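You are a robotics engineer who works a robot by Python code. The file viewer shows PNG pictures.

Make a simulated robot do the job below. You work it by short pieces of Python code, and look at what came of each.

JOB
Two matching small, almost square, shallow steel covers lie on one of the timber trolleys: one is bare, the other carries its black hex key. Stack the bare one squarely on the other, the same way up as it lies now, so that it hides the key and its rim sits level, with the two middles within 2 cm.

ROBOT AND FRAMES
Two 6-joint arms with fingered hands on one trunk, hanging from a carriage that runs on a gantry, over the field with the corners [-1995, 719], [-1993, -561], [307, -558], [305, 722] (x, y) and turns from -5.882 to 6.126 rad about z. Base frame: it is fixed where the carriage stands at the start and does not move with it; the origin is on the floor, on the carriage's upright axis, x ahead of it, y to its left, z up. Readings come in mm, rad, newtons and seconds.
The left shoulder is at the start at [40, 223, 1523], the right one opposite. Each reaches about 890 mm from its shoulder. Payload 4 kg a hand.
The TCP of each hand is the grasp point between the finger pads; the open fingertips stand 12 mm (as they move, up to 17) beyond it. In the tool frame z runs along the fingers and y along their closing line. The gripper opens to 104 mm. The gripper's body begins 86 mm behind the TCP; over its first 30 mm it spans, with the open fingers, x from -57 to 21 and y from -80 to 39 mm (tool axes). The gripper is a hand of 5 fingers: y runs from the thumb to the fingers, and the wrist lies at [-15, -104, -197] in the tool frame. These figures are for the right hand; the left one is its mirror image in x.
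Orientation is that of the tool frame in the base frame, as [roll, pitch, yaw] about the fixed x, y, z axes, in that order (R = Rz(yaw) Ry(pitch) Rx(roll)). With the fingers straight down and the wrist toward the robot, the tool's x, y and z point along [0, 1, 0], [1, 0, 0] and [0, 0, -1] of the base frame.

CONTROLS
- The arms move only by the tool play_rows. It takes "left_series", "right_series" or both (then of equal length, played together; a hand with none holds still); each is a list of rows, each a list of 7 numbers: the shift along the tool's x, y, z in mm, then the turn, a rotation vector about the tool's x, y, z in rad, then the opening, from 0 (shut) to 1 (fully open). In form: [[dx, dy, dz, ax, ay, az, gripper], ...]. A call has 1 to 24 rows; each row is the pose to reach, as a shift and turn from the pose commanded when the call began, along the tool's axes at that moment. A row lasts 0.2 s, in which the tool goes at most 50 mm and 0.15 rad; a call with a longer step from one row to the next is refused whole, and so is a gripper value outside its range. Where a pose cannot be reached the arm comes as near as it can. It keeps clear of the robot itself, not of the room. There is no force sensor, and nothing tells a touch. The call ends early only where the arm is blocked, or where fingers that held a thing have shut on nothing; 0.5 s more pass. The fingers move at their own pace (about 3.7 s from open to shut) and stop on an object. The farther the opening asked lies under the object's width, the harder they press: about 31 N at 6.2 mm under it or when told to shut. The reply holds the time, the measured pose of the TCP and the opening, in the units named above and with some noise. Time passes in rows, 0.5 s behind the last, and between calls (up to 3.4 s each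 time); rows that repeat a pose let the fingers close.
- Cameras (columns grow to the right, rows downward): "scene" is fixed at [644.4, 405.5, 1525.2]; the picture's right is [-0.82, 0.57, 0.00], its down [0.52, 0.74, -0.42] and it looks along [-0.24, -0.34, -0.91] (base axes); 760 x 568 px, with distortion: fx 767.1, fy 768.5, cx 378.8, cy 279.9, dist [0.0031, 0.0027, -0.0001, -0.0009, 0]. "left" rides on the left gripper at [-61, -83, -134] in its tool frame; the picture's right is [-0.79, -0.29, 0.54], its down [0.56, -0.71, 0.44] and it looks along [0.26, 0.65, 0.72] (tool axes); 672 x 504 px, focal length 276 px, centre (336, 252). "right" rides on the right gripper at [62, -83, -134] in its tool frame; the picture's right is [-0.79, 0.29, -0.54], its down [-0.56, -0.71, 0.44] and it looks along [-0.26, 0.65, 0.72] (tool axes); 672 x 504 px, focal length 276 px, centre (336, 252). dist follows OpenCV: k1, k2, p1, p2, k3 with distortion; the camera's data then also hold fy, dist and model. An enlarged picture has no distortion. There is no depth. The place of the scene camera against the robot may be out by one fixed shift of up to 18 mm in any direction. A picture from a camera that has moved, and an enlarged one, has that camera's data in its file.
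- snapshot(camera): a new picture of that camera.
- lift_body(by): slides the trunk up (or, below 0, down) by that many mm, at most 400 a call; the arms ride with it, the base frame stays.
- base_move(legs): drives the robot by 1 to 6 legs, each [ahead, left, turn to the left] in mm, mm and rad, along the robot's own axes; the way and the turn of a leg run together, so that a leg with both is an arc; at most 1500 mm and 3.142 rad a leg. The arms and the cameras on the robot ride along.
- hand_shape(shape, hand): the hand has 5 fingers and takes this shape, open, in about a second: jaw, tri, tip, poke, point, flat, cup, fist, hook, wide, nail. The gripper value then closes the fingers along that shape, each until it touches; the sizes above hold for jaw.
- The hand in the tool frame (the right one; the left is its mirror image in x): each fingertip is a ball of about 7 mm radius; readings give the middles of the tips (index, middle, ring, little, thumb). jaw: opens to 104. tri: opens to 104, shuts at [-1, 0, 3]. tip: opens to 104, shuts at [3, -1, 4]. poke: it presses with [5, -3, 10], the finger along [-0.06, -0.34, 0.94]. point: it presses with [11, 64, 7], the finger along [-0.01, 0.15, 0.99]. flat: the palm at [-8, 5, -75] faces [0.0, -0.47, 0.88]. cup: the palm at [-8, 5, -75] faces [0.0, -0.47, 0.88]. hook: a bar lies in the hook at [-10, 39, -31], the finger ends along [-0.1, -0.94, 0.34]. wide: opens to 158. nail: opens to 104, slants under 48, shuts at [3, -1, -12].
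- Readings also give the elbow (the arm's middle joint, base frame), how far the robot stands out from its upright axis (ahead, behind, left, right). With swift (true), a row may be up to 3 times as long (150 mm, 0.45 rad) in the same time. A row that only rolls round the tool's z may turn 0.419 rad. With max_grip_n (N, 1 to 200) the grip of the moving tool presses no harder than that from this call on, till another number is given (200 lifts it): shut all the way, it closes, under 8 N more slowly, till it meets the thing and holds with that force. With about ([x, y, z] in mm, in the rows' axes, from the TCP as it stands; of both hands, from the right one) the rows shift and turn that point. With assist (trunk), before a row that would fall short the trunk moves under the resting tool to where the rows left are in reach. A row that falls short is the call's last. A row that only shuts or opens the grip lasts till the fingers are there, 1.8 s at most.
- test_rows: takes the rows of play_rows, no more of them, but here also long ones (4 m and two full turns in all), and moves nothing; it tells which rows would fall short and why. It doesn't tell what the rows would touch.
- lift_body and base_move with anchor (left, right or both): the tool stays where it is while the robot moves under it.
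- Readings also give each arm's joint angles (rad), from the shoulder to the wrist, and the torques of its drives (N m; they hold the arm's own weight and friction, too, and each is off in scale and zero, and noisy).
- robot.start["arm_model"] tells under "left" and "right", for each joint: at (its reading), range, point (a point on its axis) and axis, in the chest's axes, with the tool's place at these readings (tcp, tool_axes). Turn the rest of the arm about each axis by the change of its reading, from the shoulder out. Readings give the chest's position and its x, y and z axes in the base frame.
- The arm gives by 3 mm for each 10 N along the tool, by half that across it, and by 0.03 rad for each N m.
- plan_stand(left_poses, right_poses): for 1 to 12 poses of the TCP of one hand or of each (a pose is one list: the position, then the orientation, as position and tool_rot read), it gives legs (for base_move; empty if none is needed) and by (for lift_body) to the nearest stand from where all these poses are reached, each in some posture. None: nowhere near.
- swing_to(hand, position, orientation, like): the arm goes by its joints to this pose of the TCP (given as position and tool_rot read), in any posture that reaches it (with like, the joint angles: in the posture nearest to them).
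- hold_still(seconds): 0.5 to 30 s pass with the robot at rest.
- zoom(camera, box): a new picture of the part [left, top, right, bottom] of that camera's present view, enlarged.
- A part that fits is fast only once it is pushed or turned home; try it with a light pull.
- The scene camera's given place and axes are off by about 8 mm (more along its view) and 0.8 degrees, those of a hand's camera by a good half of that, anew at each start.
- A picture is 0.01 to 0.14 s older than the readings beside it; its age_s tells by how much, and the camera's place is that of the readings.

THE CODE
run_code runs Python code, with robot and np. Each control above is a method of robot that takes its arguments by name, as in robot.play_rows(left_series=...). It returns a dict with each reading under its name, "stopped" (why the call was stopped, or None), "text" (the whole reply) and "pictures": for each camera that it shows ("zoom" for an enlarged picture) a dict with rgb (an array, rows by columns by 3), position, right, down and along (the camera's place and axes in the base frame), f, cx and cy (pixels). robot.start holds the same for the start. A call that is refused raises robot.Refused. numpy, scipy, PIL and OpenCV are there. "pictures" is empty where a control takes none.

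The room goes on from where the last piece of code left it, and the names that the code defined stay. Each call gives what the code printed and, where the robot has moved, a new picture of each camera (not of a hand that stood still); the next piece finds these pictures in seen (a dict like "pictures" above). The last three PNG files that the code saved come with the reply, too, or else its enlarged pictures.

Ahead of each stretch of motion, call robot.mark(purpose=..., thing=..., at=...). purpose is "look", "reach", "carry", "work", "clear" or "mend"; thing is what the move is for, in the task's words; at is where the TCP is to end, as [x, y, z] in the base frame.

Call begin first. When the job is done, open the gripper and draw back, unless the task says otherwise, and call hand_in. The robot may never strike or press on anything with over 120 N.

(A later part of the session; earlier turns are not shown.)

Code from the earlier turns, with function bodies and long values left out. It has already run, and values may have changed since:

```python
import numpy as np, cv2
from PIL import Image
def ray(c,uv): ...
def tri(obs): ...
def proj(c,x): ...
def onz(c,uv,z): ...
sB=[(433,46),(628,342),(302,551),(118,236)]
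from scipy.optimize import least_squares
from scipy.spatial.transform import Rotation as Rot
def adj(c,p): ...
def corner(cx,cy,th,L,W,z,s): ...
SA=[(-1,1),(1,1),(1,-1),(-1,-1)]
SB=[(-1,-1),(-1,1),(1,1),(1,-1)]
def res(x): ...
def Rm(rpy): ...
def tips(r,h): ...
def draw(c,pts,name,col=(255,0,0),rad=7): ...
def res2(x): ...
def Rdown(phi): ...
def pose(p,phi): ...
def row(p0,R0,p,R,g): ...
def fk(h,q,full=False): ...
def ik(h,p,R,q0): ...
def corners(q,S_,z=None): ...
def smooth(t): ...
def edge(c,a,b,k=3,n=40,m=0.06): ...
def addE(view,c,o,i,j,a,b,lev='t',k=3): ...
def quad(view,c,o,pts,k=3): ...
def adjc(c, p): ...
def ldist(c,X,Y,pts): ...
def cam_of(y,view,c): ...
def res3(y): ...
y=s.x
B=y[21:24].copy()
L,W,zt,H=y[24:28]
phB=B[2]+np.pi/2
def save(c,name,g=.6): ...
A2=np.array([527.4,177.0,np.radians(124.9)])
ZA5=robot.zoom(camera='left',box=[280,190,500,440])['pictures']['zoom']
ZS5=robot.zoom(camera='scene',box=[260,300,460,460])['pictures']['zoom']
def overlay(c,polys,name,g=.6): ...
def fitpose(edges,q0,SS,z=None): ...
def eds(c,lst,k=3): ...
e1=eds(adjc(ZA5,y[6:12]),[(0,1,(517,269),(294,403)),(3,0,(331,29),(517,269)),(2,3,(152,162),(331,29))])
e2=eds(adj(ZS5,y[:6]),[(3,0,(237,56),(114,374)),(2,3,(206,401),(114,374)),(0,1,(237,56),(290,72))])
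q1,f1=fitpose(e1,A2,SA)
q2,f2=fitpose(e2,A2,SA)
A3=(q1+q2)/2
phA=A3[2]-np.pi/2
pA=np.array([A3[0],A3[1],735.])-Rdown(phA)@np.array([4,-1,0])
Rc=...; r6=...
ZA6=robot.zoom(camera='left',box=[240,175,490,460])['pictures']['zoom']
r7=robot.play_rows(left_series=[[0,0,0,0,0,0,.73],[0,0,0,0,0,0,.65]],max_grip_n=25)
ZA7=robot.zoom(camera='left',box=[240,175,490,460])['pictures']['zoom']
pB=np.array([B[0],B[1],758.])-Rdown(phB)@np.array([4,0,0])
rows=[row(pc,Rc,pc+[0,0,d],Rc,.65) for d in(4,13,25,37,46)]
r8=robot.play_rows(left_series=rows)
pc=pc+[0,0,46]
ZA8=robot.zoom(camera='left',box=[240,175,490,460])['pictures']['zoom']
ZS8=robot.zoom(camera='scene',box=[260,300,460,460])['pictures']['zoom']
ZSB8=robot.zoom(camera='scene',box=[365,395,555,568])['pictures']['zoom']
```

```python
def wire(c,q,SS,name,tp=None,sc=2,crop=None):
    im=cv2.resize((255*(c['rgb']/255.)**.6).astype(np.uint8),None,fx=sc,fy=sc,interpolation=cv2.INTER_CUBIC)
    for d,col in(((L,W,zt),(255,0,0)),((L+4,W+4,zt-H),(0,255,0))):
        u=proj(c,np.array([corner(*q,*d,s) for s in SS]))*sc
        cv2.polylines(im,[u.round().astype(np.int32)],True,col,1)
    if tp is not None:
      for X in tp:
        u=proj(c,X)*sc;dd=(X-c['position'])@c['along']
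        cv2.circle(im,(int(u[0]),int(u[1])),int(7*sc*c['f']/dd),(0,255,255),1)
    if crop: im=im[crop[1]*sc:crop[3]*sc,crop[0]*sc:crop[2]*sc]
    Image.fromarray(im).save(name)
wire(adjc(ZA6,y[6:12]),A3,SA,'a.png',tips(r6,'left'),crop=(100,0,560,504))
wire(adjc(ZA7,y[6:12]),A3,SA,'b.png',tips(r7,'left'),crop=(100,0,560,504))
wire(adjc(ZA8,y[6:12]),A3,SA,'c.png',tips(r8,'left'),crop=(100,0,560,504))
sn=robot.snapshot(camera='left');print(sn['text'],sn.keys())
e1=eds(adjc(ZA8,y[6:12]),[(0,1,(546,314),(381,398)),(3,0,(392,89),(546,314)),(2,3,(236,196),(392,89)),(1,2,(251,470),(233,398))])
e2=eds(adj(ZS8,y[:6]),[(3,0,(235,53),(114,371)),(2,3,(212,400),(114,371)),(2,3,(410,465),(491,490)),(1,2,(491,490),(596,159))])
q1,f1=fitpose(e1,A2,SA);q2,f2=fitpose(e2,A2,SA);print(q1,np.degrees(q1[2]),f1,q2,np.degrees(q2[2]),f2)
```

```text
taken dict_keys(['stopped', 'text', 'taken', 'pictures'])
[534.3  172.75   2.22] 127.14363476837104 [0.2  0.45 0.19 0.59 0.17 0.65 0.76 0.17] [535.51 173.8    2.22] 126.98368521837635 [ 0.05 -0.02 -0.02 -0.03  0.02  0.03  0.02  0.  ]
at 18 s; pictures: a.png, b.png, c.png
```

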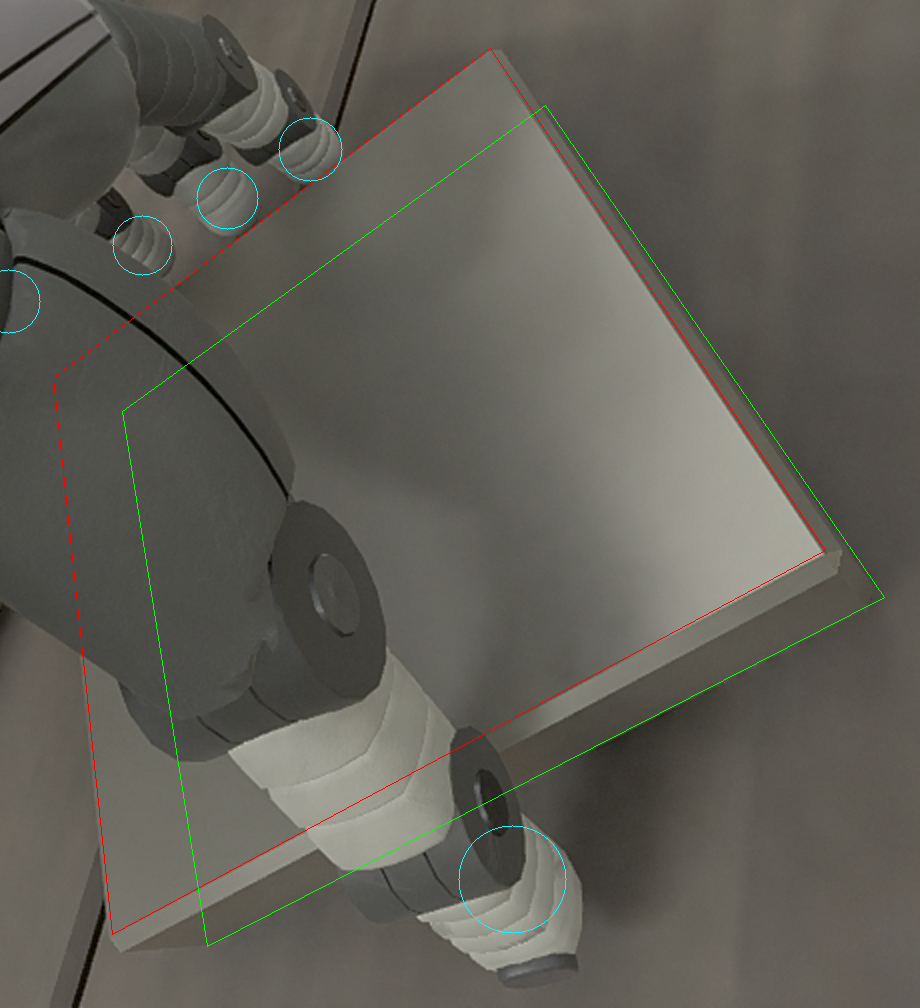

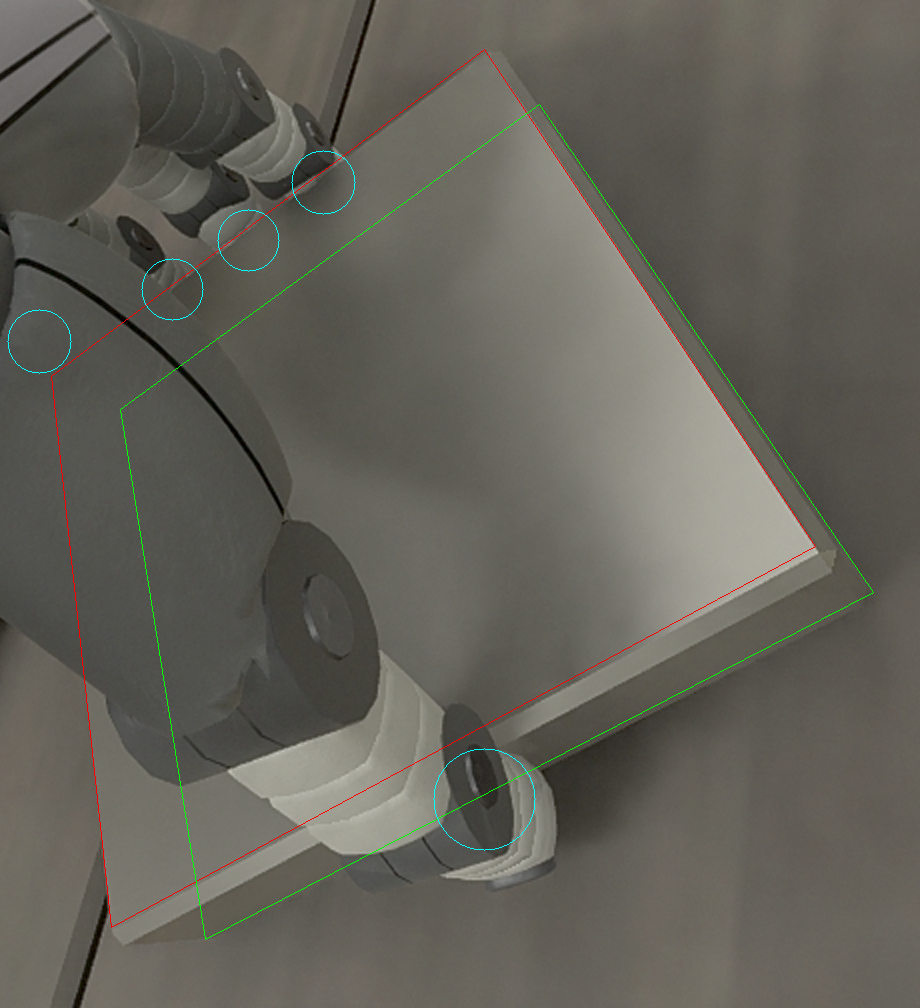

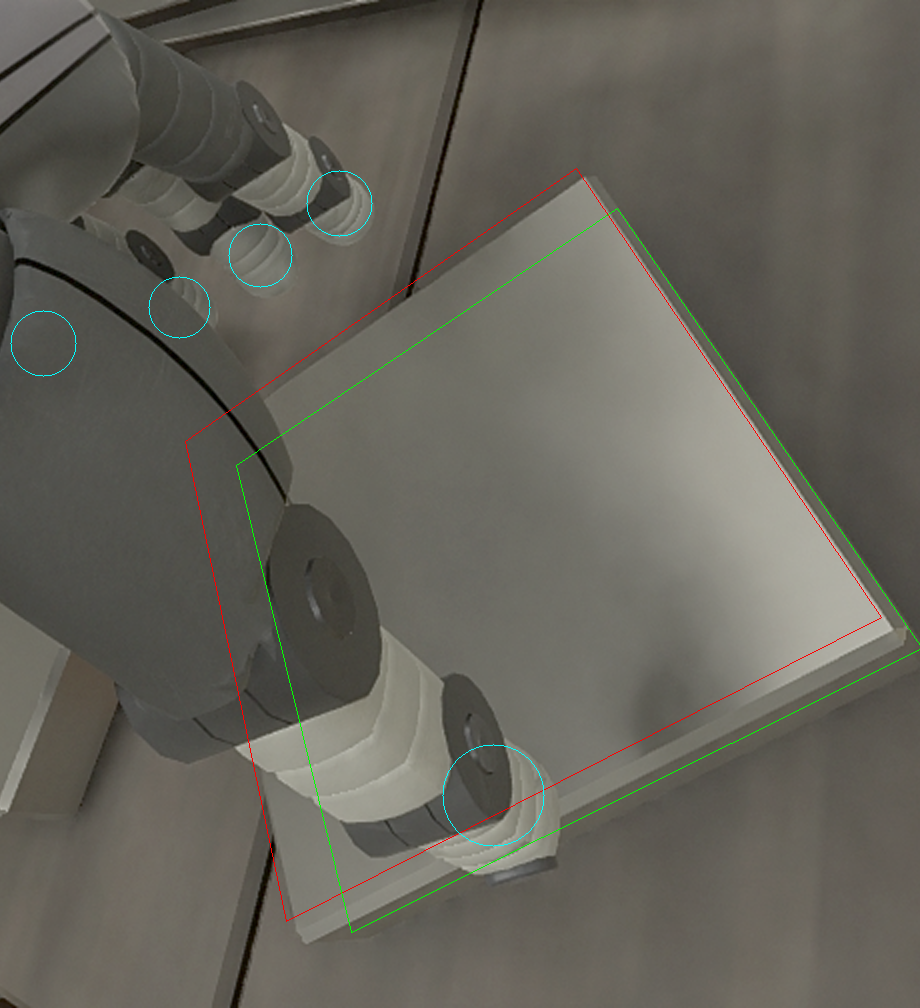

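```python
A4=np.array([534.6,173.6,np.radians(127.05)]);
pc=np.array([537.4,172.3,780.1]);Rc=Rm(r8['left_tool_rot'])
phA=A4[2]-np.pi/2;TILT=Rot.from_euler('y',4,degrees=True).as_matrix()
RA=Rdown(phA)@TILT
pA=np.array([A4[0],A4[1],732.3])-Rdown(phA)@np.array([3,0,0])
def slerp(Ra,Rb,t): return Ra@Rot.from_rotvec(t*Rot.from_matrix(Ra.T@Rb).as_rotvec()).as_matrix()
rows=[]
for t,z,g in((.15,779,.85),(.4,777,.85),(.65,774,.85),(.85,770,.85),(1,765,.85),(1,758,.85),(1,749,.85),(1,740,.85),(1,734,.85),(1,732.3,.85)):
    p=pc+(pA-pc)*t;p[2]=z;rows.append(row(pc,Rc,p,slerp(Rc,RA,t),g))
RB=Rdown(phB)@TILT
extra=[row(pc,Rc,pA+[0,0,40],RA,.6)]+[row(pc,Rc,np.r_[(pA+(pB-pA)*t)[:2],775],slerp(RA,RB,t),.6) for t in(.2,.4,.6,.8,1)]+[row(pc,Rc,pB-[0,0,4],RB,.6)]
tr=robot.test_rows(left_series=rows+extra);print(tr['text'])
if 'short' not in tr['text']:
    robot.mark(purpose='mend',thing='bare steel cover',at=list(map(float,pA)))
    r9=robot.play_rows(left_series=rows);pc=pA.copy();Rc=RA
    def brief(r): print({k:r[k] for k in('stopped','clock','left_position','left_tool_rot','left_width','left_fingertips','left_joint torques')})
    brief(r9)
    if abs(r9['left_position'][2]-pA[2])<2:
        r10=robot.play_rows(left_series=[[0,0,0,0,0,0,.57]]*7,max_grip_n=200);brief(r10)
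        ZA10=robot.zoom(camera='left',box=[240,175,490,460])['pictures']['zoom']
        wire(adjc(ZA10,y[6:12]),A4,SA,'a.png',tips(r10,'left'),crop=(100,0,560,504))
```

```text
every row is in reach
left fingertips at the last pose, as now bent (base frame): [[535.0, 384.0, 750.0], [514.0, 385.0, 750.0], [493.0, 386.0, 755.0], [471.0, 383.0, 774.0], [515.0, 269.0, 752.0]]
{'stopped': None, 'clock': 21.0, 'left_position': [537.2, 170.8, 731.7], 'left_tool_rot': [-3.139, -0.068, 2.211], 'left_width': 133.8, 'left_fingertips': [[-12.9, 73.0, -5.6], [10.3, 73.3, -6.3], [33.1, 74.3, -9.5], [56.5, 65.5, -26.0], [0.9, -76.3, -5.9]], 'left_joint torques': [4.18, -2.96, -0.21, 5.71, -0.74, -0.09, -0.17]}
{'stopped': None, 'clock': 23.4, 'left_position': [538.6, 171.1, 735.1], 'left_tool_rot': [3.137, -0.059, 2.213], 'left_width': 99.0, 'left_fingertips': [[-11.5, 64.9, 0.0], [10.2, 60.0, 3.1], [30.7, 61.2, -0.3], [52.9, 46.8, -14.7], [-0.2, -62.6, 0.9]], 'left_joint torques': [2.75, -2.1, 0.07, 3.48, -0.3, -0.16, -0.26]}
at 23 s; pictures: scene, left, a.png
```

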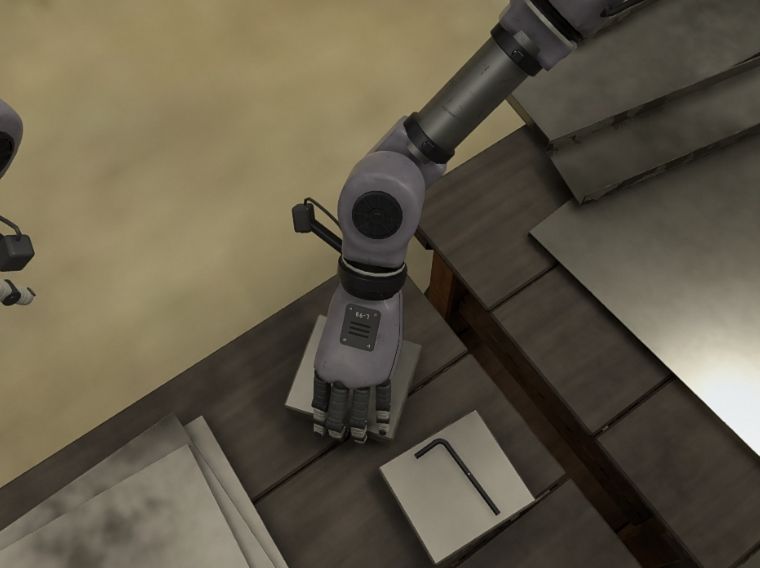

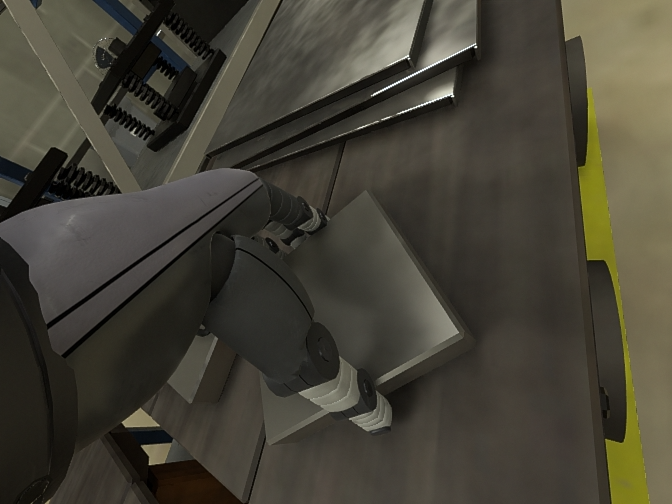

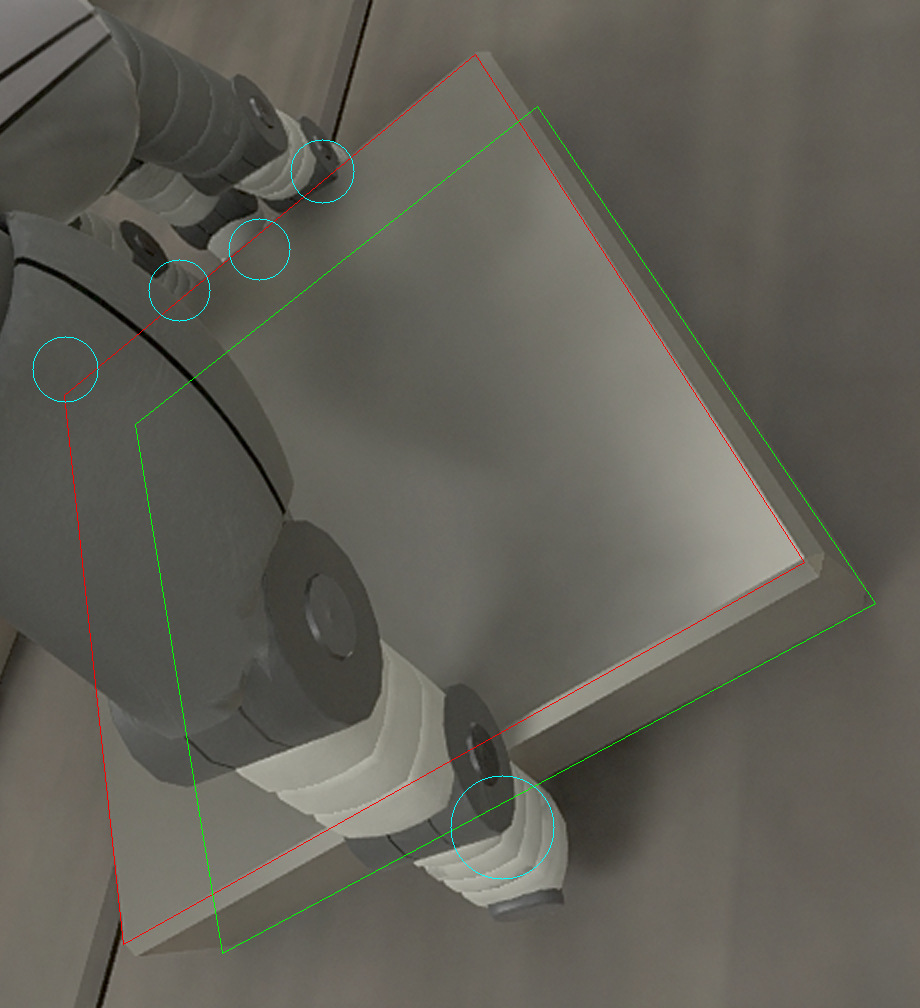

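```python
robot.mark(purpose='carry',thing='bare steel cover',at=list(map(float,pB)))
G=.57
rows=[row(pc,Rc,pc+[0,0,d],Rc,G) for d in(2,5,8,11,14)]
r11=robot.play_rows(left_series=rows);brief(r11);pc=pc+[0,0,14]
ZA11=robot.zoom(camera='left',box=[240,175,490,460])['pictures']['zoom'];save(ZA11,'a.png')
ZS11=robot.zoom(camera='scene',box=[260,300,460,460])['pictures']['zoom'];save(ZS11,'b.png');save(ZA10,'c.png')
```

```text
{'stopped': None, 'clock': 25.3, 'left_position': [537.0, 169.9, 747.0], 'left_tool_rot': [-3.141, -0.066, 2.212], 'left_width': 99.1, 'left_fingertips': [[-10.4, 63.2, 0.3], [10.4, 59.6, 3.2], [30.7, 61.2, -0.3], [52.9, 46.8, -14.7], [0.3, -61.3, 0.9]], 'left_joint torques': [5.32, -2.03, 0.19, 7.72, -1.13, 0.19, -0.14]}
at 25 s; pictures: scene, left, a.png, b.png, c.png
```

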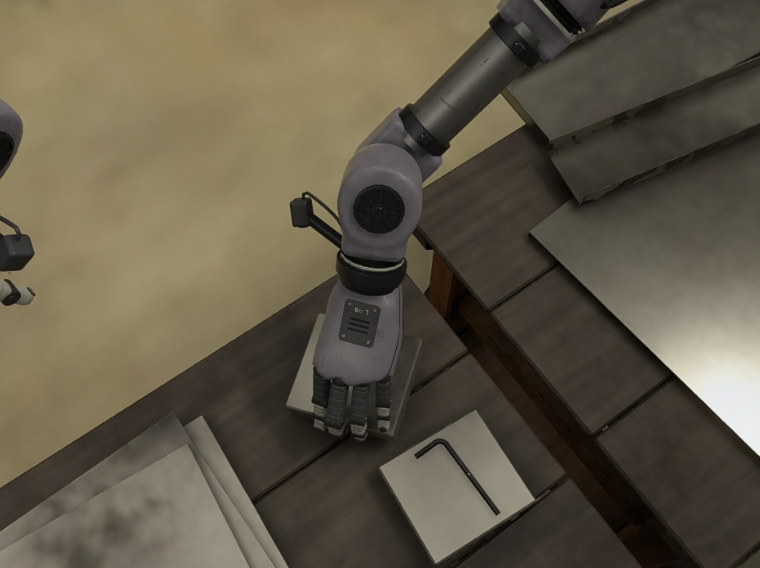

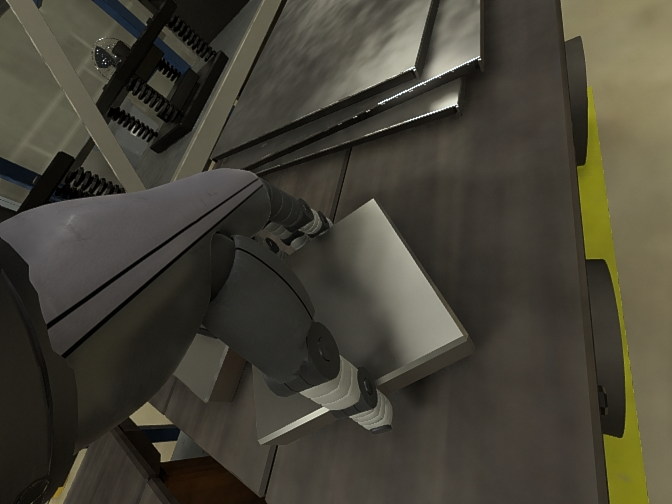

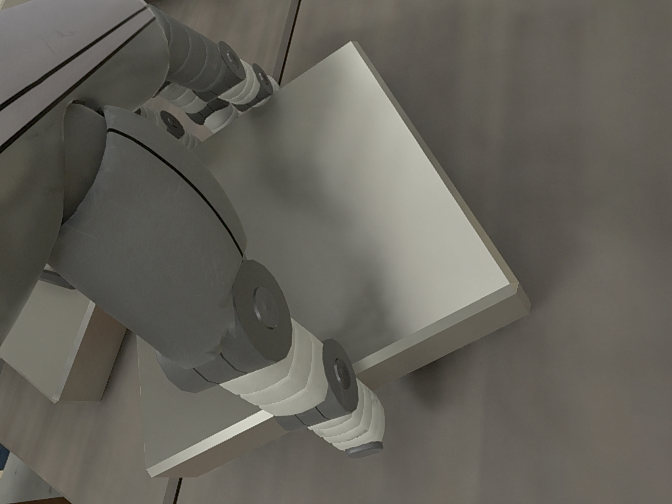

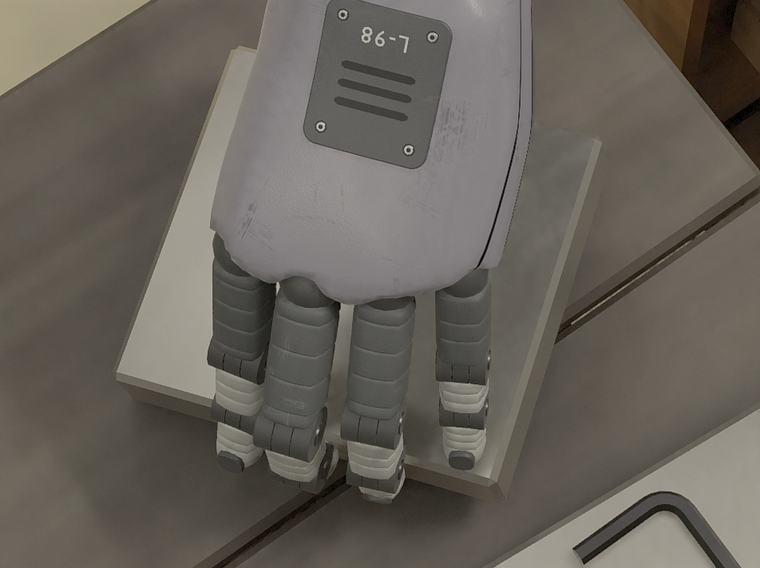

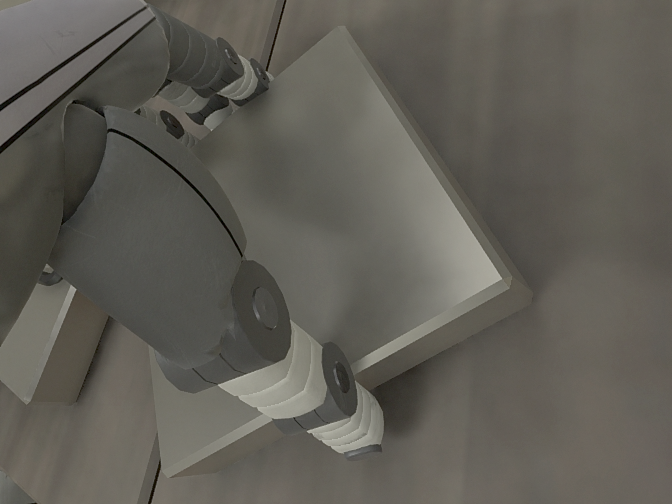

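```python
def c6(v,s,lev='t'):
    R=Rot.from_euler('xyz',v[3:6]).as_matrix()
    d=(L/2,W/2,0) if lev=='t' else (L/2+2.03,W/2+2.03,-2.06 if lev=='c' else -H)
    return v[:3]+R@np.array([s[0]*d[0],s[1]*d[1],d[2]])
def fit6(edges,v0):
    def f(v):
        r=[]
        for e in edges:
            c,i,j,p,qq=e[:5];lev=e[5] if len(e)>5 else 't'
            r+=ldist(c,c6(v,SA[i],lev),c6(v,SA[j],lev),[p,qq])
        return r
    s=least_squares(f,v0,x_scale=[1,1,1,.01,.01,.01]);return s.x,s.fun
v0=np.array([A4[0],A4[1],750,0,0,A4[2]])
e10=eds(adjc(ZA10,y[6:12]),[(0,1,(502,278),(356,358)),(3,0,(338,26),(502,278)),(2,3,(198,141),(338,26)),(1,2,(163,469),(153,355)),(0,1,(258,416),(163,469))])
e11=eds(adjc(ZA11,y[6:12]),[(0,1,(508,284),(356,362)),(3,0,(351,42),(508,284)),(2,3,(199,143),(351,42)),(1,2,(147,469),(138,340)),(0,1,(258,411),(147,469))])
for e,r in((e10,r10),(e11,r11)):
    v,f=fit6(e,v0);print(v[:3],np.degrees(v[3:]),f);print(np.array([c6(v,s,'b') for s in SA]))
    Rv=Rm(v[3:]);print((tips(r,'left')-v[:3])@Rv)
es=eds(adj(ZS11,y[:6]),[(3,0,(235,50),(119,373)),(2,3,(212,399),(119,373)),(2,3,(410,457),(491,480)),(1,2,(491,480),(596,139))])
v,f=fit6(e11+es,v0);print(v[:3],np.degrees(v[3:]),f)
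```

```text
[535.08 173.48 744.38] [  0.1    0.3  127.04] [-0.07  0.03  0.12 -0.06 -0.06  0.01 -0.16  0.22  0.01  0.  ]
[[527.32  92.06 721.7 ]
 [454.8  188.18 721.07]
 [542.92 254.66 720.87]
 [615.44 158.55 721.51]]
[[-15.74 -66.24  -9.63]
 [  6.13 -61.45 -11.36]
 [ 26.37 -62.71  -6.64]
 [ 47.66 -48.31   9.06]
 [ -3.84  61.2  -10.61]]
[535.01 173.96 754.05] [  2.2   -7.42 126.97] [-0.04  0.02 -0.01 -0.01  0.05 -0.02  0.05 -0.07  0.04  0.  ]
[[524.51  94.73 725.49]
 [452.71 190.12 741.03]
 [540.51 256.89 736.84]
 [612.31 161.49 721.3 ]]
[[-15.96 -62.49  -3.68]
 [  4.62 -59.14  -8.02]
 [ 25.1  -60.73  -5.75]
 [ 48.22 -45.94   6.66]
 [ -4.83  61.82  -9.71]]
[535.42 174.07 753.72] [  2.22  -7.66 126.95] [-0.28 -0.27  0.16  0.21  0.14 -0.19 -0.13 -0.25 -0.27 -0.32 -0.27 -0.2
 -0.27 -0.27 -0.27 -0.23  0.07  0.18]
at 25 s; pictures: none, as the robot has not moved
```

```python
def autoedges(c,v,segs,k=4):
    out=[]
    for i,j,t0,t1 in segs:
        X,Y=c6(v,SA[i]),c6(v,SA[j]);a,b=proj(c,np.array([X+(Y-X)*t0,X+(Y-X)*t1]))
        p,q,e=edge(c,a,b,k);out.append((c,i,j,p,q))
    return out
rows=[row(pc,Rc,pc+[0,0,d],Rc,G) for d in(1.5,3,4.5)]
r12=robot.play_rows(left_series=rows);brief(r12);pc=pc+[0,0,4.5]
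ZA12=robot.zoom(camera='left',box=[240,175,490,460])['pictures']['zoom'];save(ZA12,'a.png')
LST=[(0,1,(508,284),(356,362)),(3,0,(351,42),(508,284)),(2,3,(199,143),(351,42)),(1,2,(147,469),(138,340)),(0,1,(258,411),(147,469))]
def held(Z,r,lst,k=3):
    e=eds(adjc(Z,y[6:12]),lst,k);p=np.array(r['left_position']);ph=r['left_tool_rot'][2]
    v,f=fit6(e,np.r_[p+[0,0,8],0,0,ph]);print(v[:3],np.degrees(v[3:]),f);print(np.array([c6(v,s,'b') for s in SA]))
    print((tips(r,'left')-v[:3])@Rm(v[3:]));return v
v12=held(ZA12,r12,LST)
```

```text
{'stopped': None, 'clock': 26.4, 'left_position': [537.0, 171.6, 749.6], 'left_tool_rot': [-3.141, -0.066, 2.212], 'left_width': 99.1, 'left_fingertips': [[-10.4, 63.2, 0.3], [10.4, 59.6, 3.2], [30.7, 61.2, -0.3], [52.9, 46.8, -14.7], [0.3, -61.3, 0.9]], 'left_joint torques': [4.85, -2.9, -0.26, 8.03, -1.31, 0.14, -0.08]}
[536.59 174.47 756.12] [  2.27  -8.51 126.92] [-0.06  0.02  0.01 -0.01  0.04 -0.02  0.04 -0.05  0.07 -0.02]
[[525.67  95.66 726.55]
 [454.15 190.87 744.36]
 [541.95 257.63 740.04]
 [613.47 162.43 722.22]]
[[-14.06 -61.94  -3.07]
 [  6.44 -58.59  -7.81]
 [ 26.96 -60.18  -5.93]
 [ 50.31 -45.37   6.02]
 [ -3.06  62.37  -9.46]]
at 26 s; pictures: scene, left, a.png
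```

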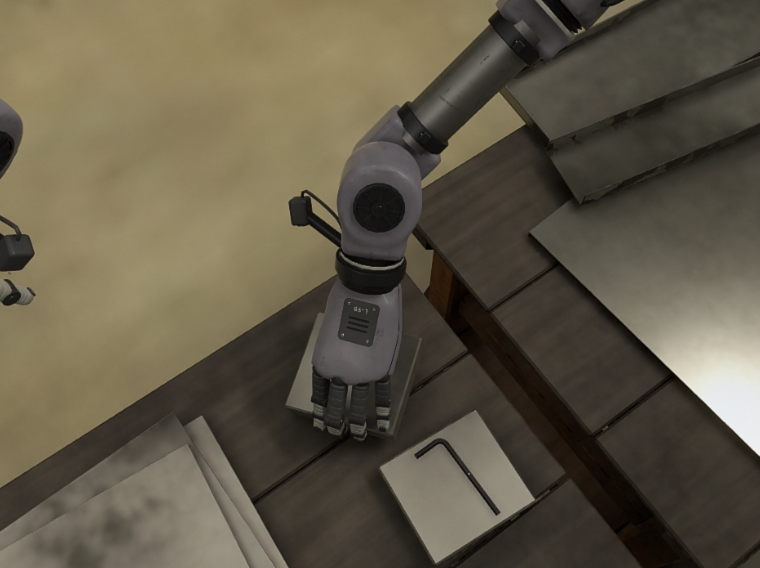

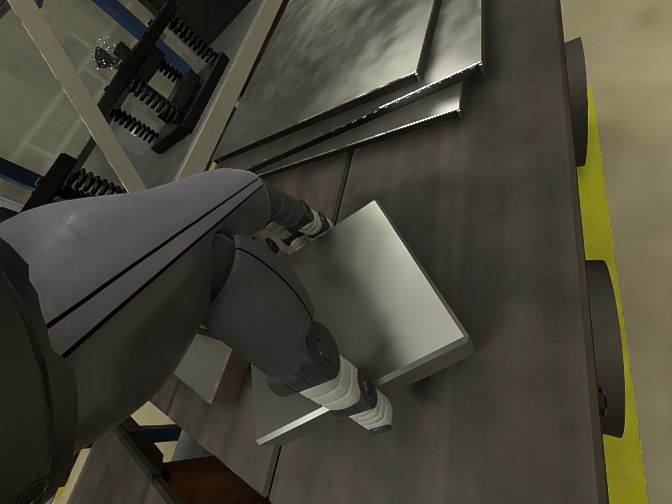

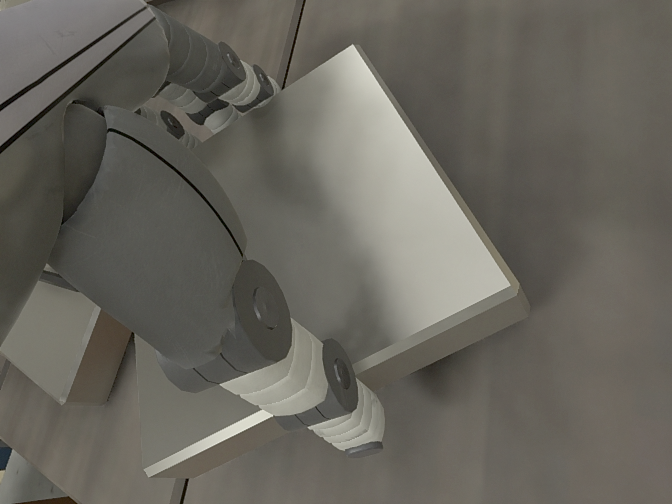

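```python
r13=robot.hold_still(seconds=0.5);brief(r13)
ZA13=robot.zoom(camera='left',box=[240,175,490,460])['pictures']['zoom'];save(ZA13,'a.png')
LST=[(0,1,(510,285),(356,362)),(3,0,(353,45),(510,285)),(2,3,(199,143),(353,45)),(1,2,(144,469),(136,340)),(0,1,(258,410),(144,469))]
v13=held(ZA13,r13,LST)
ZS13=robot.zoom(camera='scene',box=[260,300,460,460])['pictures']['zoom'];save(ZS13,'b.png')
for Z in(ZA11,ZA12,ZA13): print(np.array([np.r_[e[3],e[4]] for e in eds(Z,LST,4)]).ravel())
```

```text
{'stopped': None, 'clock': 26.9, 'left_position': [537.0, 171.6, 749.6], 'left_tool_rot': [-3.141, -0.066, 2.212], 'left_width': 98.9, 'left_fingertips': [[-11.3, 62.3, 1.3], [10.4, 59.6, 3.2], [30.7, 61.2, -0.3], [52.9, 46.8, -14.7], [0.9, -61.1, 0.1]], 'left_joint torques': [5.19, -2.67, 0.35, 7.68, -1.26, 0.14, -0.1]}
[536.27 174.66 756.44] [  2.4   -8.57 126.59] [-0.05  0.01 -0.02 -0.01  0.09 -0.04  0.09 -0.13  0.06  0.03]
[[524.85  95.9  726.94]
 [453.89 191.5  744.87]
 [542.03 257.79 740.31]
 [613.   162.19 722.37]]
[[-15.09 -61.32  -4.19]
 [  6.37 -58.72  -8.  ]
 [ 26.89 -60.19  -6.15]
 [ 50.18 -45.24   5.75]
 [ -3.15  62.01  -9.05]]
[509.23 283.46 355.78 361.57 353.19  44.88 510.53 284.65 198.37 142.
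 350.77  41.49 144.96 468.94 135.8  340.01 258.57 411.1  144.36 469.7 ]
[510.11 285.23 356.   362.   353.23  44.85 510.34 284.77 199.31 143.49
 352.2   43.75 142.12 469.12 134.17 340.11 258.   410.   144.   469.  ]
[510.87 286.75 356.27 362.54 353.13  44.91 507.91 286.37 199.23 143.36
 352.51  44.23 140.46 469.22 133.13 340.18 258.3  410.58 143.16 467.38]
at 27 s; pictures: scene, a.png, b.png
```

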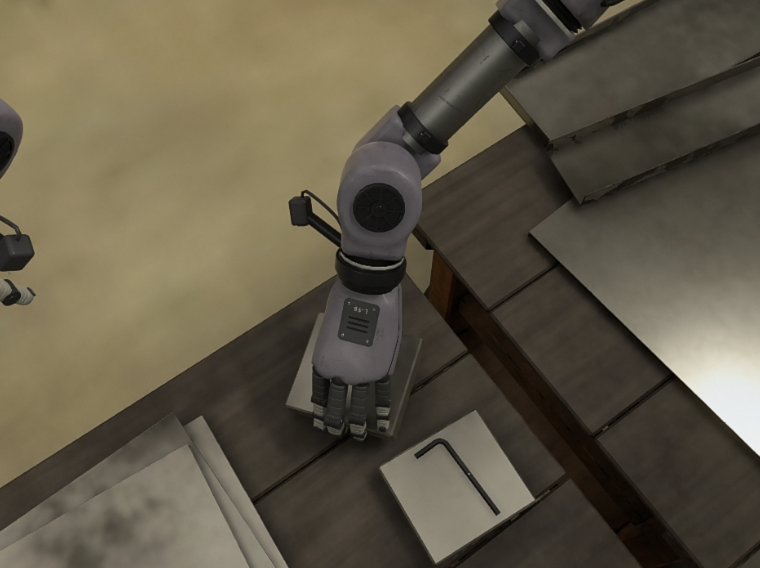

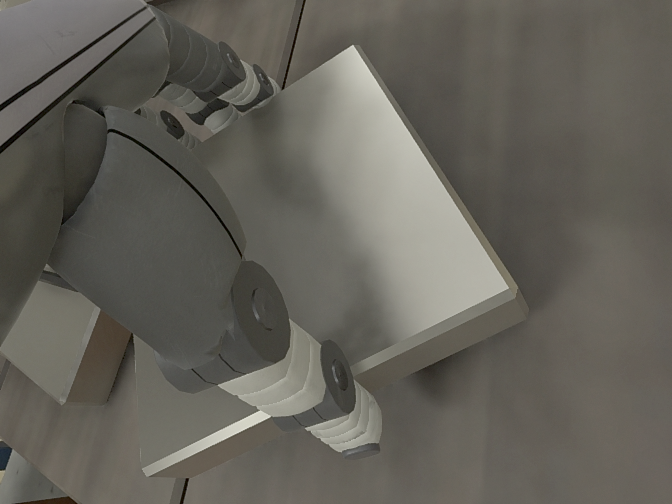

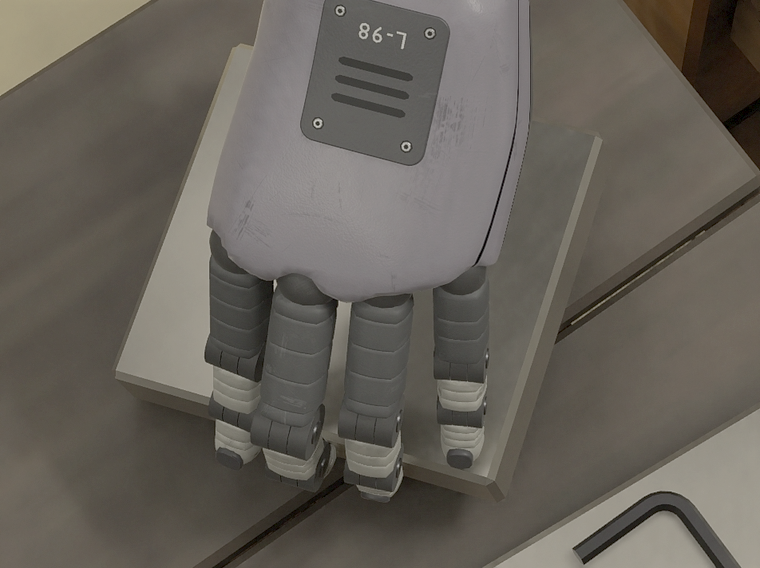

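```python
def goal(v,cpos,Rcov):
    # commanded tool pose that takes the cover from pose v to (cpos,Rcov)
    D=Rcov@Rm(v[3:]).T
    return np.array(cpos)+D@(pc-v[:3]),D@Rc
robot.mark(purpose='carry',thing='bare steel cover',at=list(map(float,pB)))
v=v13;R0c=Rm(v[3:]);R1c=Rm([0,0,v[5]]);rows=[]
for i in range(1,7):
    t=smooth(i/6);p,R=goal(v,v[:3]+[0,0,6*t],slerp(R0c,R1c,t));rows.append(row(pc,Rc,p,R,G))
thB=B[2]+np.pi
extra=[row(pc,Rc,*goal(v,np.r_[v[:2]+(B[:2]-v[:2])*t,783],Rm([0,0,v[5]+(thB-v[5])*t])),G) for t in(0,.2,.4,.6,.8,1)]+[row(pc,Rc,*goal(v,np.r_[B[:2],765],Rm([0,0,thB])),G)]
tr=robot.test_rows(left_series=rows+extra);print(tr['text'])
if 'short' not in tr['text']:
    r14=robot.play_rows(left_series=rows);brief(r14);pc,Rc=p,R
    ZA14=robot.zoom(camera='left',box=[240,175,490,460])['pictures']['zoom'];save(ZA14,'a.png')
    LST=[(0,1,(509,287),(356,362)),(3,0,(353,45),(509,287)),(2,3,(199,143),(353,45)),(1,2,(141,469),(133,340)),(0,1,(258,410),(141,469))]
    v14=held(ZA14,r14,LST)
```

```text
every row is in reach
left fingertips at the last pose, as now bent (base frame): [[535.0, 386.0, 762.0], [514.0, 386.0, 757.0], [493.0, 388.0, 759.0], [469.0, 377.0, 772.0], [514.0, 265.0, 756.0]]
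{'stopped': None, 'clock': 28.5, 'left_position': [538.3, 171.0, 755.6], 'left_tool_rot': [3.102, 0.082, 2.21], 'left_width': 99.4, 'left_fingertips': [[-11.3, 62.3, 1.3], [10.4, 59.6, 3.2], [30.7, 61.2, -0.3], [52.9, 46.8, -14.7], [0.0, -60.7, 0.7]], 'left_joint torques': [4.35, -1.59, 0.06, 7.92, -0.94, 0.29, -0.15]}
[535.92 176.04 762.96] [ -0.51   0.35 126.8 ] [ 0.04  0.08 -0.04  0.05 -0.1   0.06 -0.06  0.09 -0.04 -0.13]
[[528.03  94.78 739.74]
 [455.91 191.19 739.  ]
 [544.3  257.32 739.98]
 [616.42 160.9  740.72]]
[[-16.79 -61.11  -5.91]
 [  4.71 -58.52  -9.54]
 [ 25.21 -60.06  -7.54]
 [ 48.44 -45.28   4.69]
 [ -5.47  61.83  -9.94]]
at 28 s; pictures: scene, left, a.png
```

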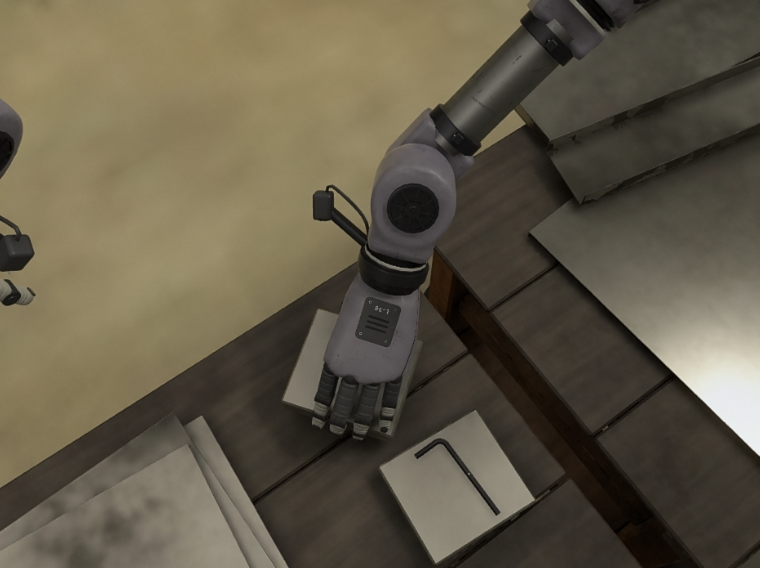

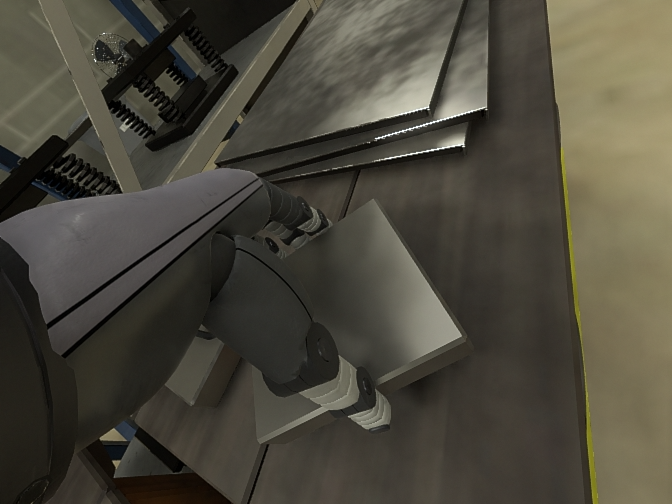

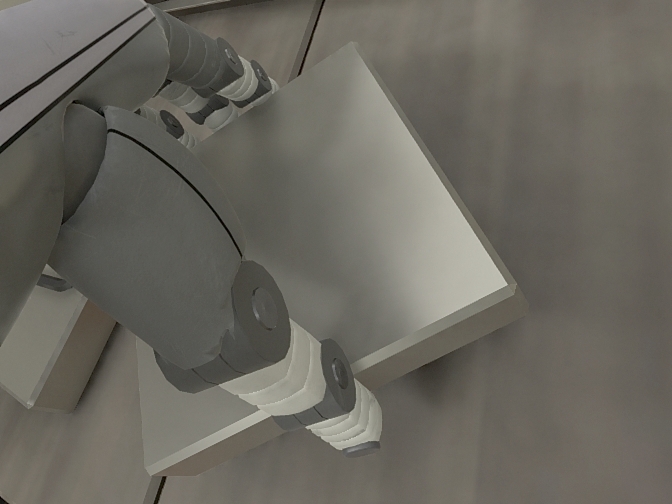

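```python
v=np.r_[536.2,175.3,762.6,0,0,np.radians(126.75)]
pe,Re=goal(v,np.r_[B[:2],767.],Rm([0,0,thB]))
robot.mark(purpose='carry',thing='bare steel cover',at=list(map(float,pe)))
rows=[];n=16
for i in range(1,n+1):
    t=smooth(np.clip((i-2.5)/(n-3.5),0,1))
    z=762.6+20*smooth(min(1,i/5))-6*smooth(np.clip((i-12)/4,0,1))
    p,R=goal(v,np.r_[v[:2]+(B[:2]-v[:2])*t,z],Rm([0,0,v[5]+(thB-v[5])*t]));rows.append(row(pc,Rc,p,R,G))
tr=robot.test_rows(left_series=rows);print(tr['text'])
if 'short' not in tr['text']:
    r15=robot.play_rows(left_series=rows);brief(r15);pc,Rc=p,R
    ZA15=robot.zoom(camera='left',box=[240,175,490,460])['pictures']['zoom'];save(ZA15,'a.png')
    ZS15=robot.zoom(camera='scene',box=[365,395,555,568])['pictures']['zoom'];save(ZS15,'b.png')
```

```text
every row is in reach
left fingertips at the last pose, as now bent (base frame): [[535.0, 386.0, 773.0], [515.0, 386.0, 769.0], [493.0, 388.0, 771.0], [469.0, 376.0, 784.0], [515.0, 264.0, 768.0]]
{'stopped': None, 'clock': 31.8, 'left_position': [519.5, 325.3, 770.1], 'left_tool_rot': [3.1, 0.084, 3.066], 'left_width': 99.4, 'left_fingertips': [[-11.3, 62.3, 1.3], [10.4, 59.6, 3.2], [30.7, 61.2, -0.3], [52.9, 46.8, -14.7], [0.0, -60.7, 0.7]], 'left_joint torques': [6.63, 2.91, -0.1, 7.07, -1.81, -0.21, -0.08]}
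at 32 s; pictures: scene, left, a.png, b.png
```

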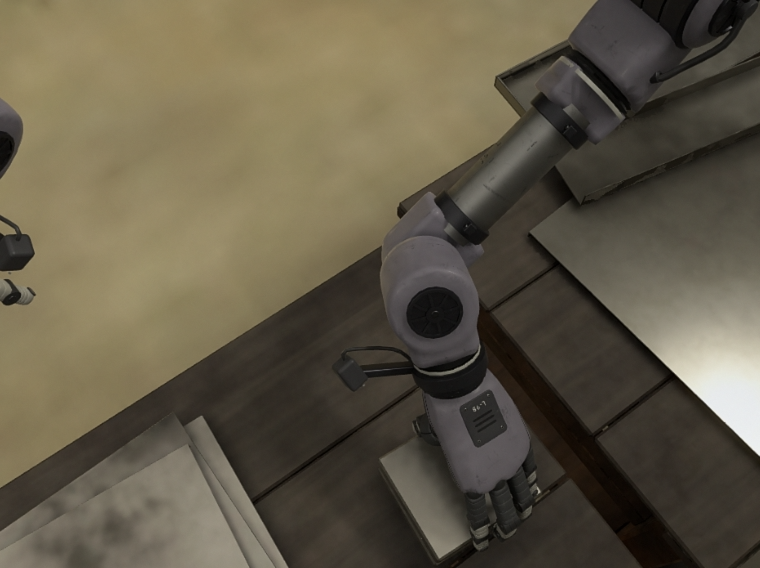

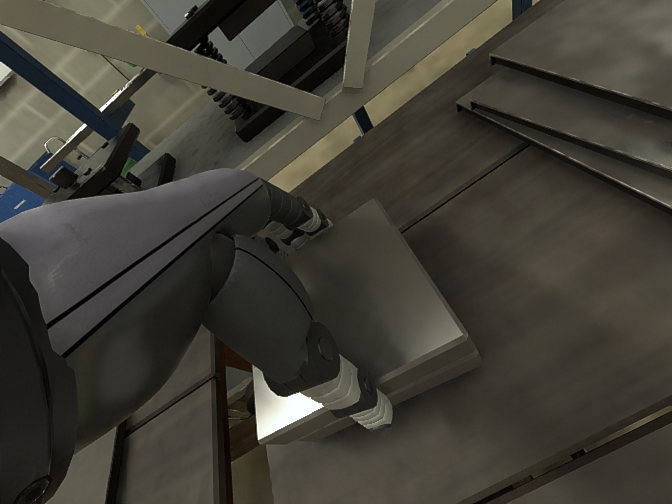

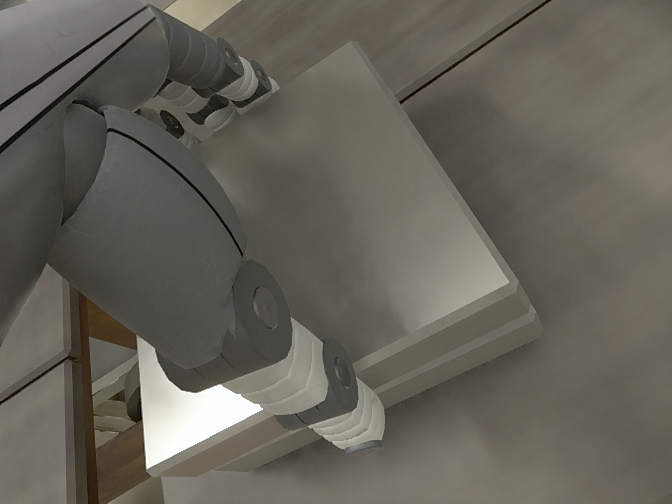

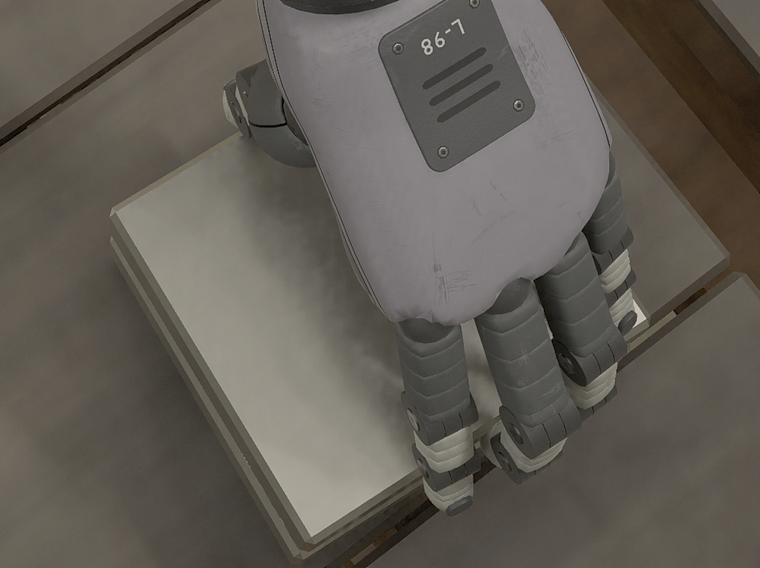

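```python
def zoom(cam,box): return robot.zoom(camera=cam,box=box)['pictures']['zoom']
def stretch(c,name,lo=1,hi=97):
    im=c['rgb'].astype(float);a,b=np.percentile(im,[lo,hi]);Image.fromarray((255*np.clip((im-a)/(b-a),0,1)**.7).astype(np.uint8)).save(name)
ZL15=zoom('left',[380,310,492,410]);stretch(ZL15,'a.png')
ZSa=zoom('scene',[365,425,485,520]);stretch(ZSa,'b.png')
ZSb=zoom('scene',[415,473,545,568]);stretch(ZSb,'c.png')
```

```text
at 32 s; pictures: a.png, b.png, c.png
```

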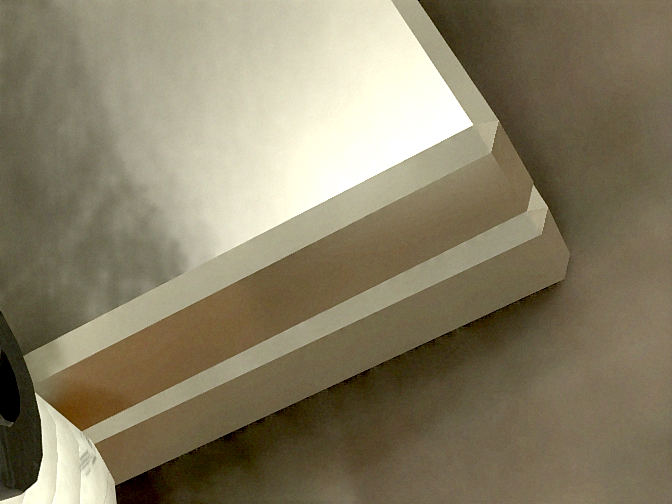

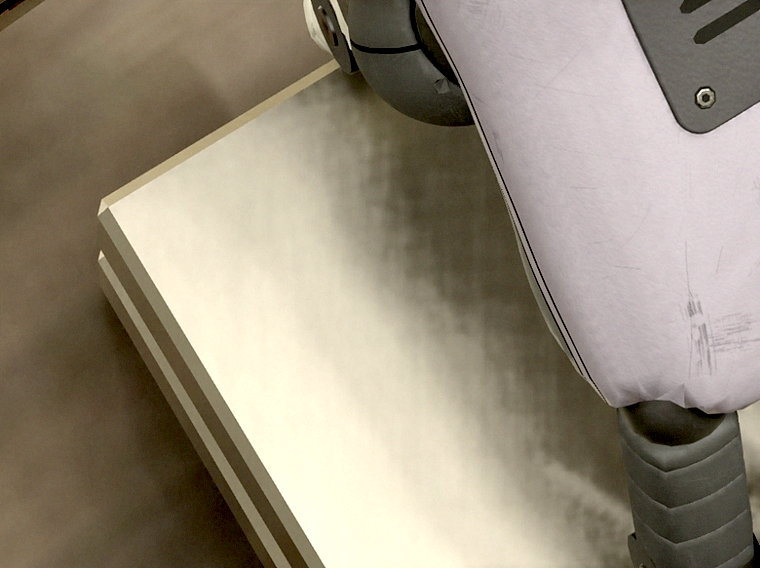

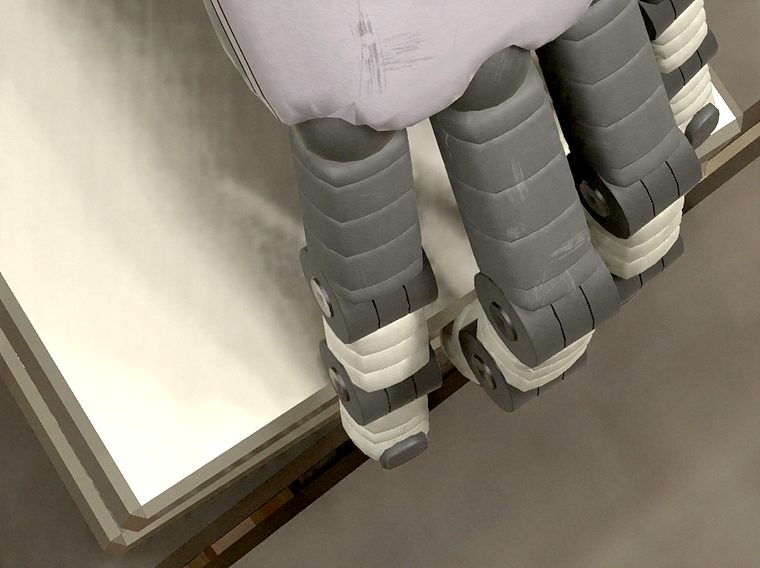

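```python
def E2(view,c,o,i,j,lev,a,b,k=2.5):
    if k: a,b,e=edge(c,a,b,k)
    return (view,c,o,i,j,lev,np.array(a,float),np.array(b,float))
eb=eds(adj(ZSB8,y[:6]),[(i,(i+1)%4,np.array(sB[i])+[-1,1],np.array(sB[(i+1)%4])+[-1,1]) for i in range(4)])
B8,f=fitpose(eb,B,SB);print(B,B8,np.degrees([B[2],B8[2]]),f)
LST=[(0,1,(509,283),(356,361)),(3,0,(351,42),(509,283)),(2,3,(199,143),(351,42)),(1,2,(146,469),(138,340)),(0,1,(258,411),(146,469))]
EE=[E2('l',ZA15,'A',i,j,'t',a,b) for i,j,a,b in LST]
EE+=[E2('l',ZL15,*e) for e in[('A',0,1,'t',(472,124),(24,356)),('A',3,0,'t',(391,0),(472,124)),('A',0,1,'c',(491,153),(35,384)),('A',0,1,'b',(527,211),(86,430)),('B',0,1,'c',(541,235),(96,443)),('B',0,1,'b',(564,279),(117,484)),('A',3,0,'c',(417,0),(498,121)),('B',3,0,'c',(534,186),(547,208),0),('B',3,0,'b',(569,255),(569,255),0)]]
EE+=[E2('s',ZSa,*e) for e in[('A',0,1,'t',(108,207),(339,66)),('A',3,0,'t',(108,207),(326,567)),('A',3,0,'c',(98,215),(310,567)),('B',3,0,'c',(98,261),(276,567)),('A',3,0,'b',(102,251),(291,567))]]
EE+=[E2('s',ZSb,*e) for e in[('A',2,3,'t',(141,505),(331,384)),('A',2,3,'t',(715,132),(735,119)),('A',1,2,'t',(735,119),(711,82)),('A',2,3,'c',(146,519),(336,395)),('B',2,3,'c',(129,546),(339,410)),('A',3,0,'t',(141,505),(0,274)),('B',3,0,'c',(105,548),(0,366))]]
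def fitpair(EE,zA,verbose=True):
    def f(w):
        vA=w[:6];vB=np.r_[w[6:8],zt,0,0,w[8]];r=[]
        for view,c,o,i,j,lev,p,q in EE:
            cc=adj(c,y[:6]) if view=='s' else adj(adjc(c,y[6:12]),w[9:15]);vv=vA if o=='A' else vB
            r+=list(np.array(ldist(cc,c6(vv,SA[i],lev),c6(vv,SA[j],lev),[p,q]))/.15)
        r+=list(w[9:12]/1.5)+list(w[12:15]/.004)+list((w[6:8]-B8[:2])/.5)+[(w[8]-B8[2]-np.pi)/.004]
        return r
    s=least_squares(f,np.r_[B8[:2],zA,0,0,thB,B8[:2],thB,np.zeros(6)],x_scale='jac',loss='soft_l1');w=s.x
    sd=np.sqrt(np.diag(np.linalg.inv(s.jac.T@s.jac)))
    print('A',w[:3],np.degrees(w[3:6]),'B',w[6:8],np.degrees(w[8]),'cam',w[9:12],np.degrees(w[12:]));print('sd',sd[:3],np.degrees(sd[3:6]))
    if verbose: print(s.fun)
    return w
w15=fitpair(EE,777)
```

```text
[514.87 327.47  -0.08] [515.78 327.51  -0.08] [-4.52 -4.51] [ 0.04 -0.06 -0.02  0.02  0.01 -0.03 -0.04  0.04]
A [514.3  326.51 776.07] [ -0.36   1.27 176.09] B [516.05 327.75] 175.22819069582889 cam [-0.98  1.56  0.52] [ 0.08 -0.06 -0.07]
sd [0.07 0.06 0.42] [0.21 0.16 0.05]
[ 0.22  0.66 -0.34 -0.01  0.06 -0.14 -0.22  0.36 -0.09  0.11 -0.3  -0.13
 -0.14 -0.1  -0.11 -0.06 -0.3  -0.25  0.86 -0.58  0.87 -0.79 -0.16 -0.06
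 -0.24  0.6   0.24  0.24  0.16  0.26 -0.09  0.09  0.04  0.23  0.13  2.04
 -0.08  0.19  0.04 -0.01 -0.14 -0.12 -0.14 -0.18  0.2   0.11 -0.52  0.67
  0.16  0.04 -7.35 -7.5  -0.66  1.04  0.35  0.37 -0.28 -0.32  0.54  0.47
 -1.15]
at 32 s; pictures: none, as the robot has not moved
```

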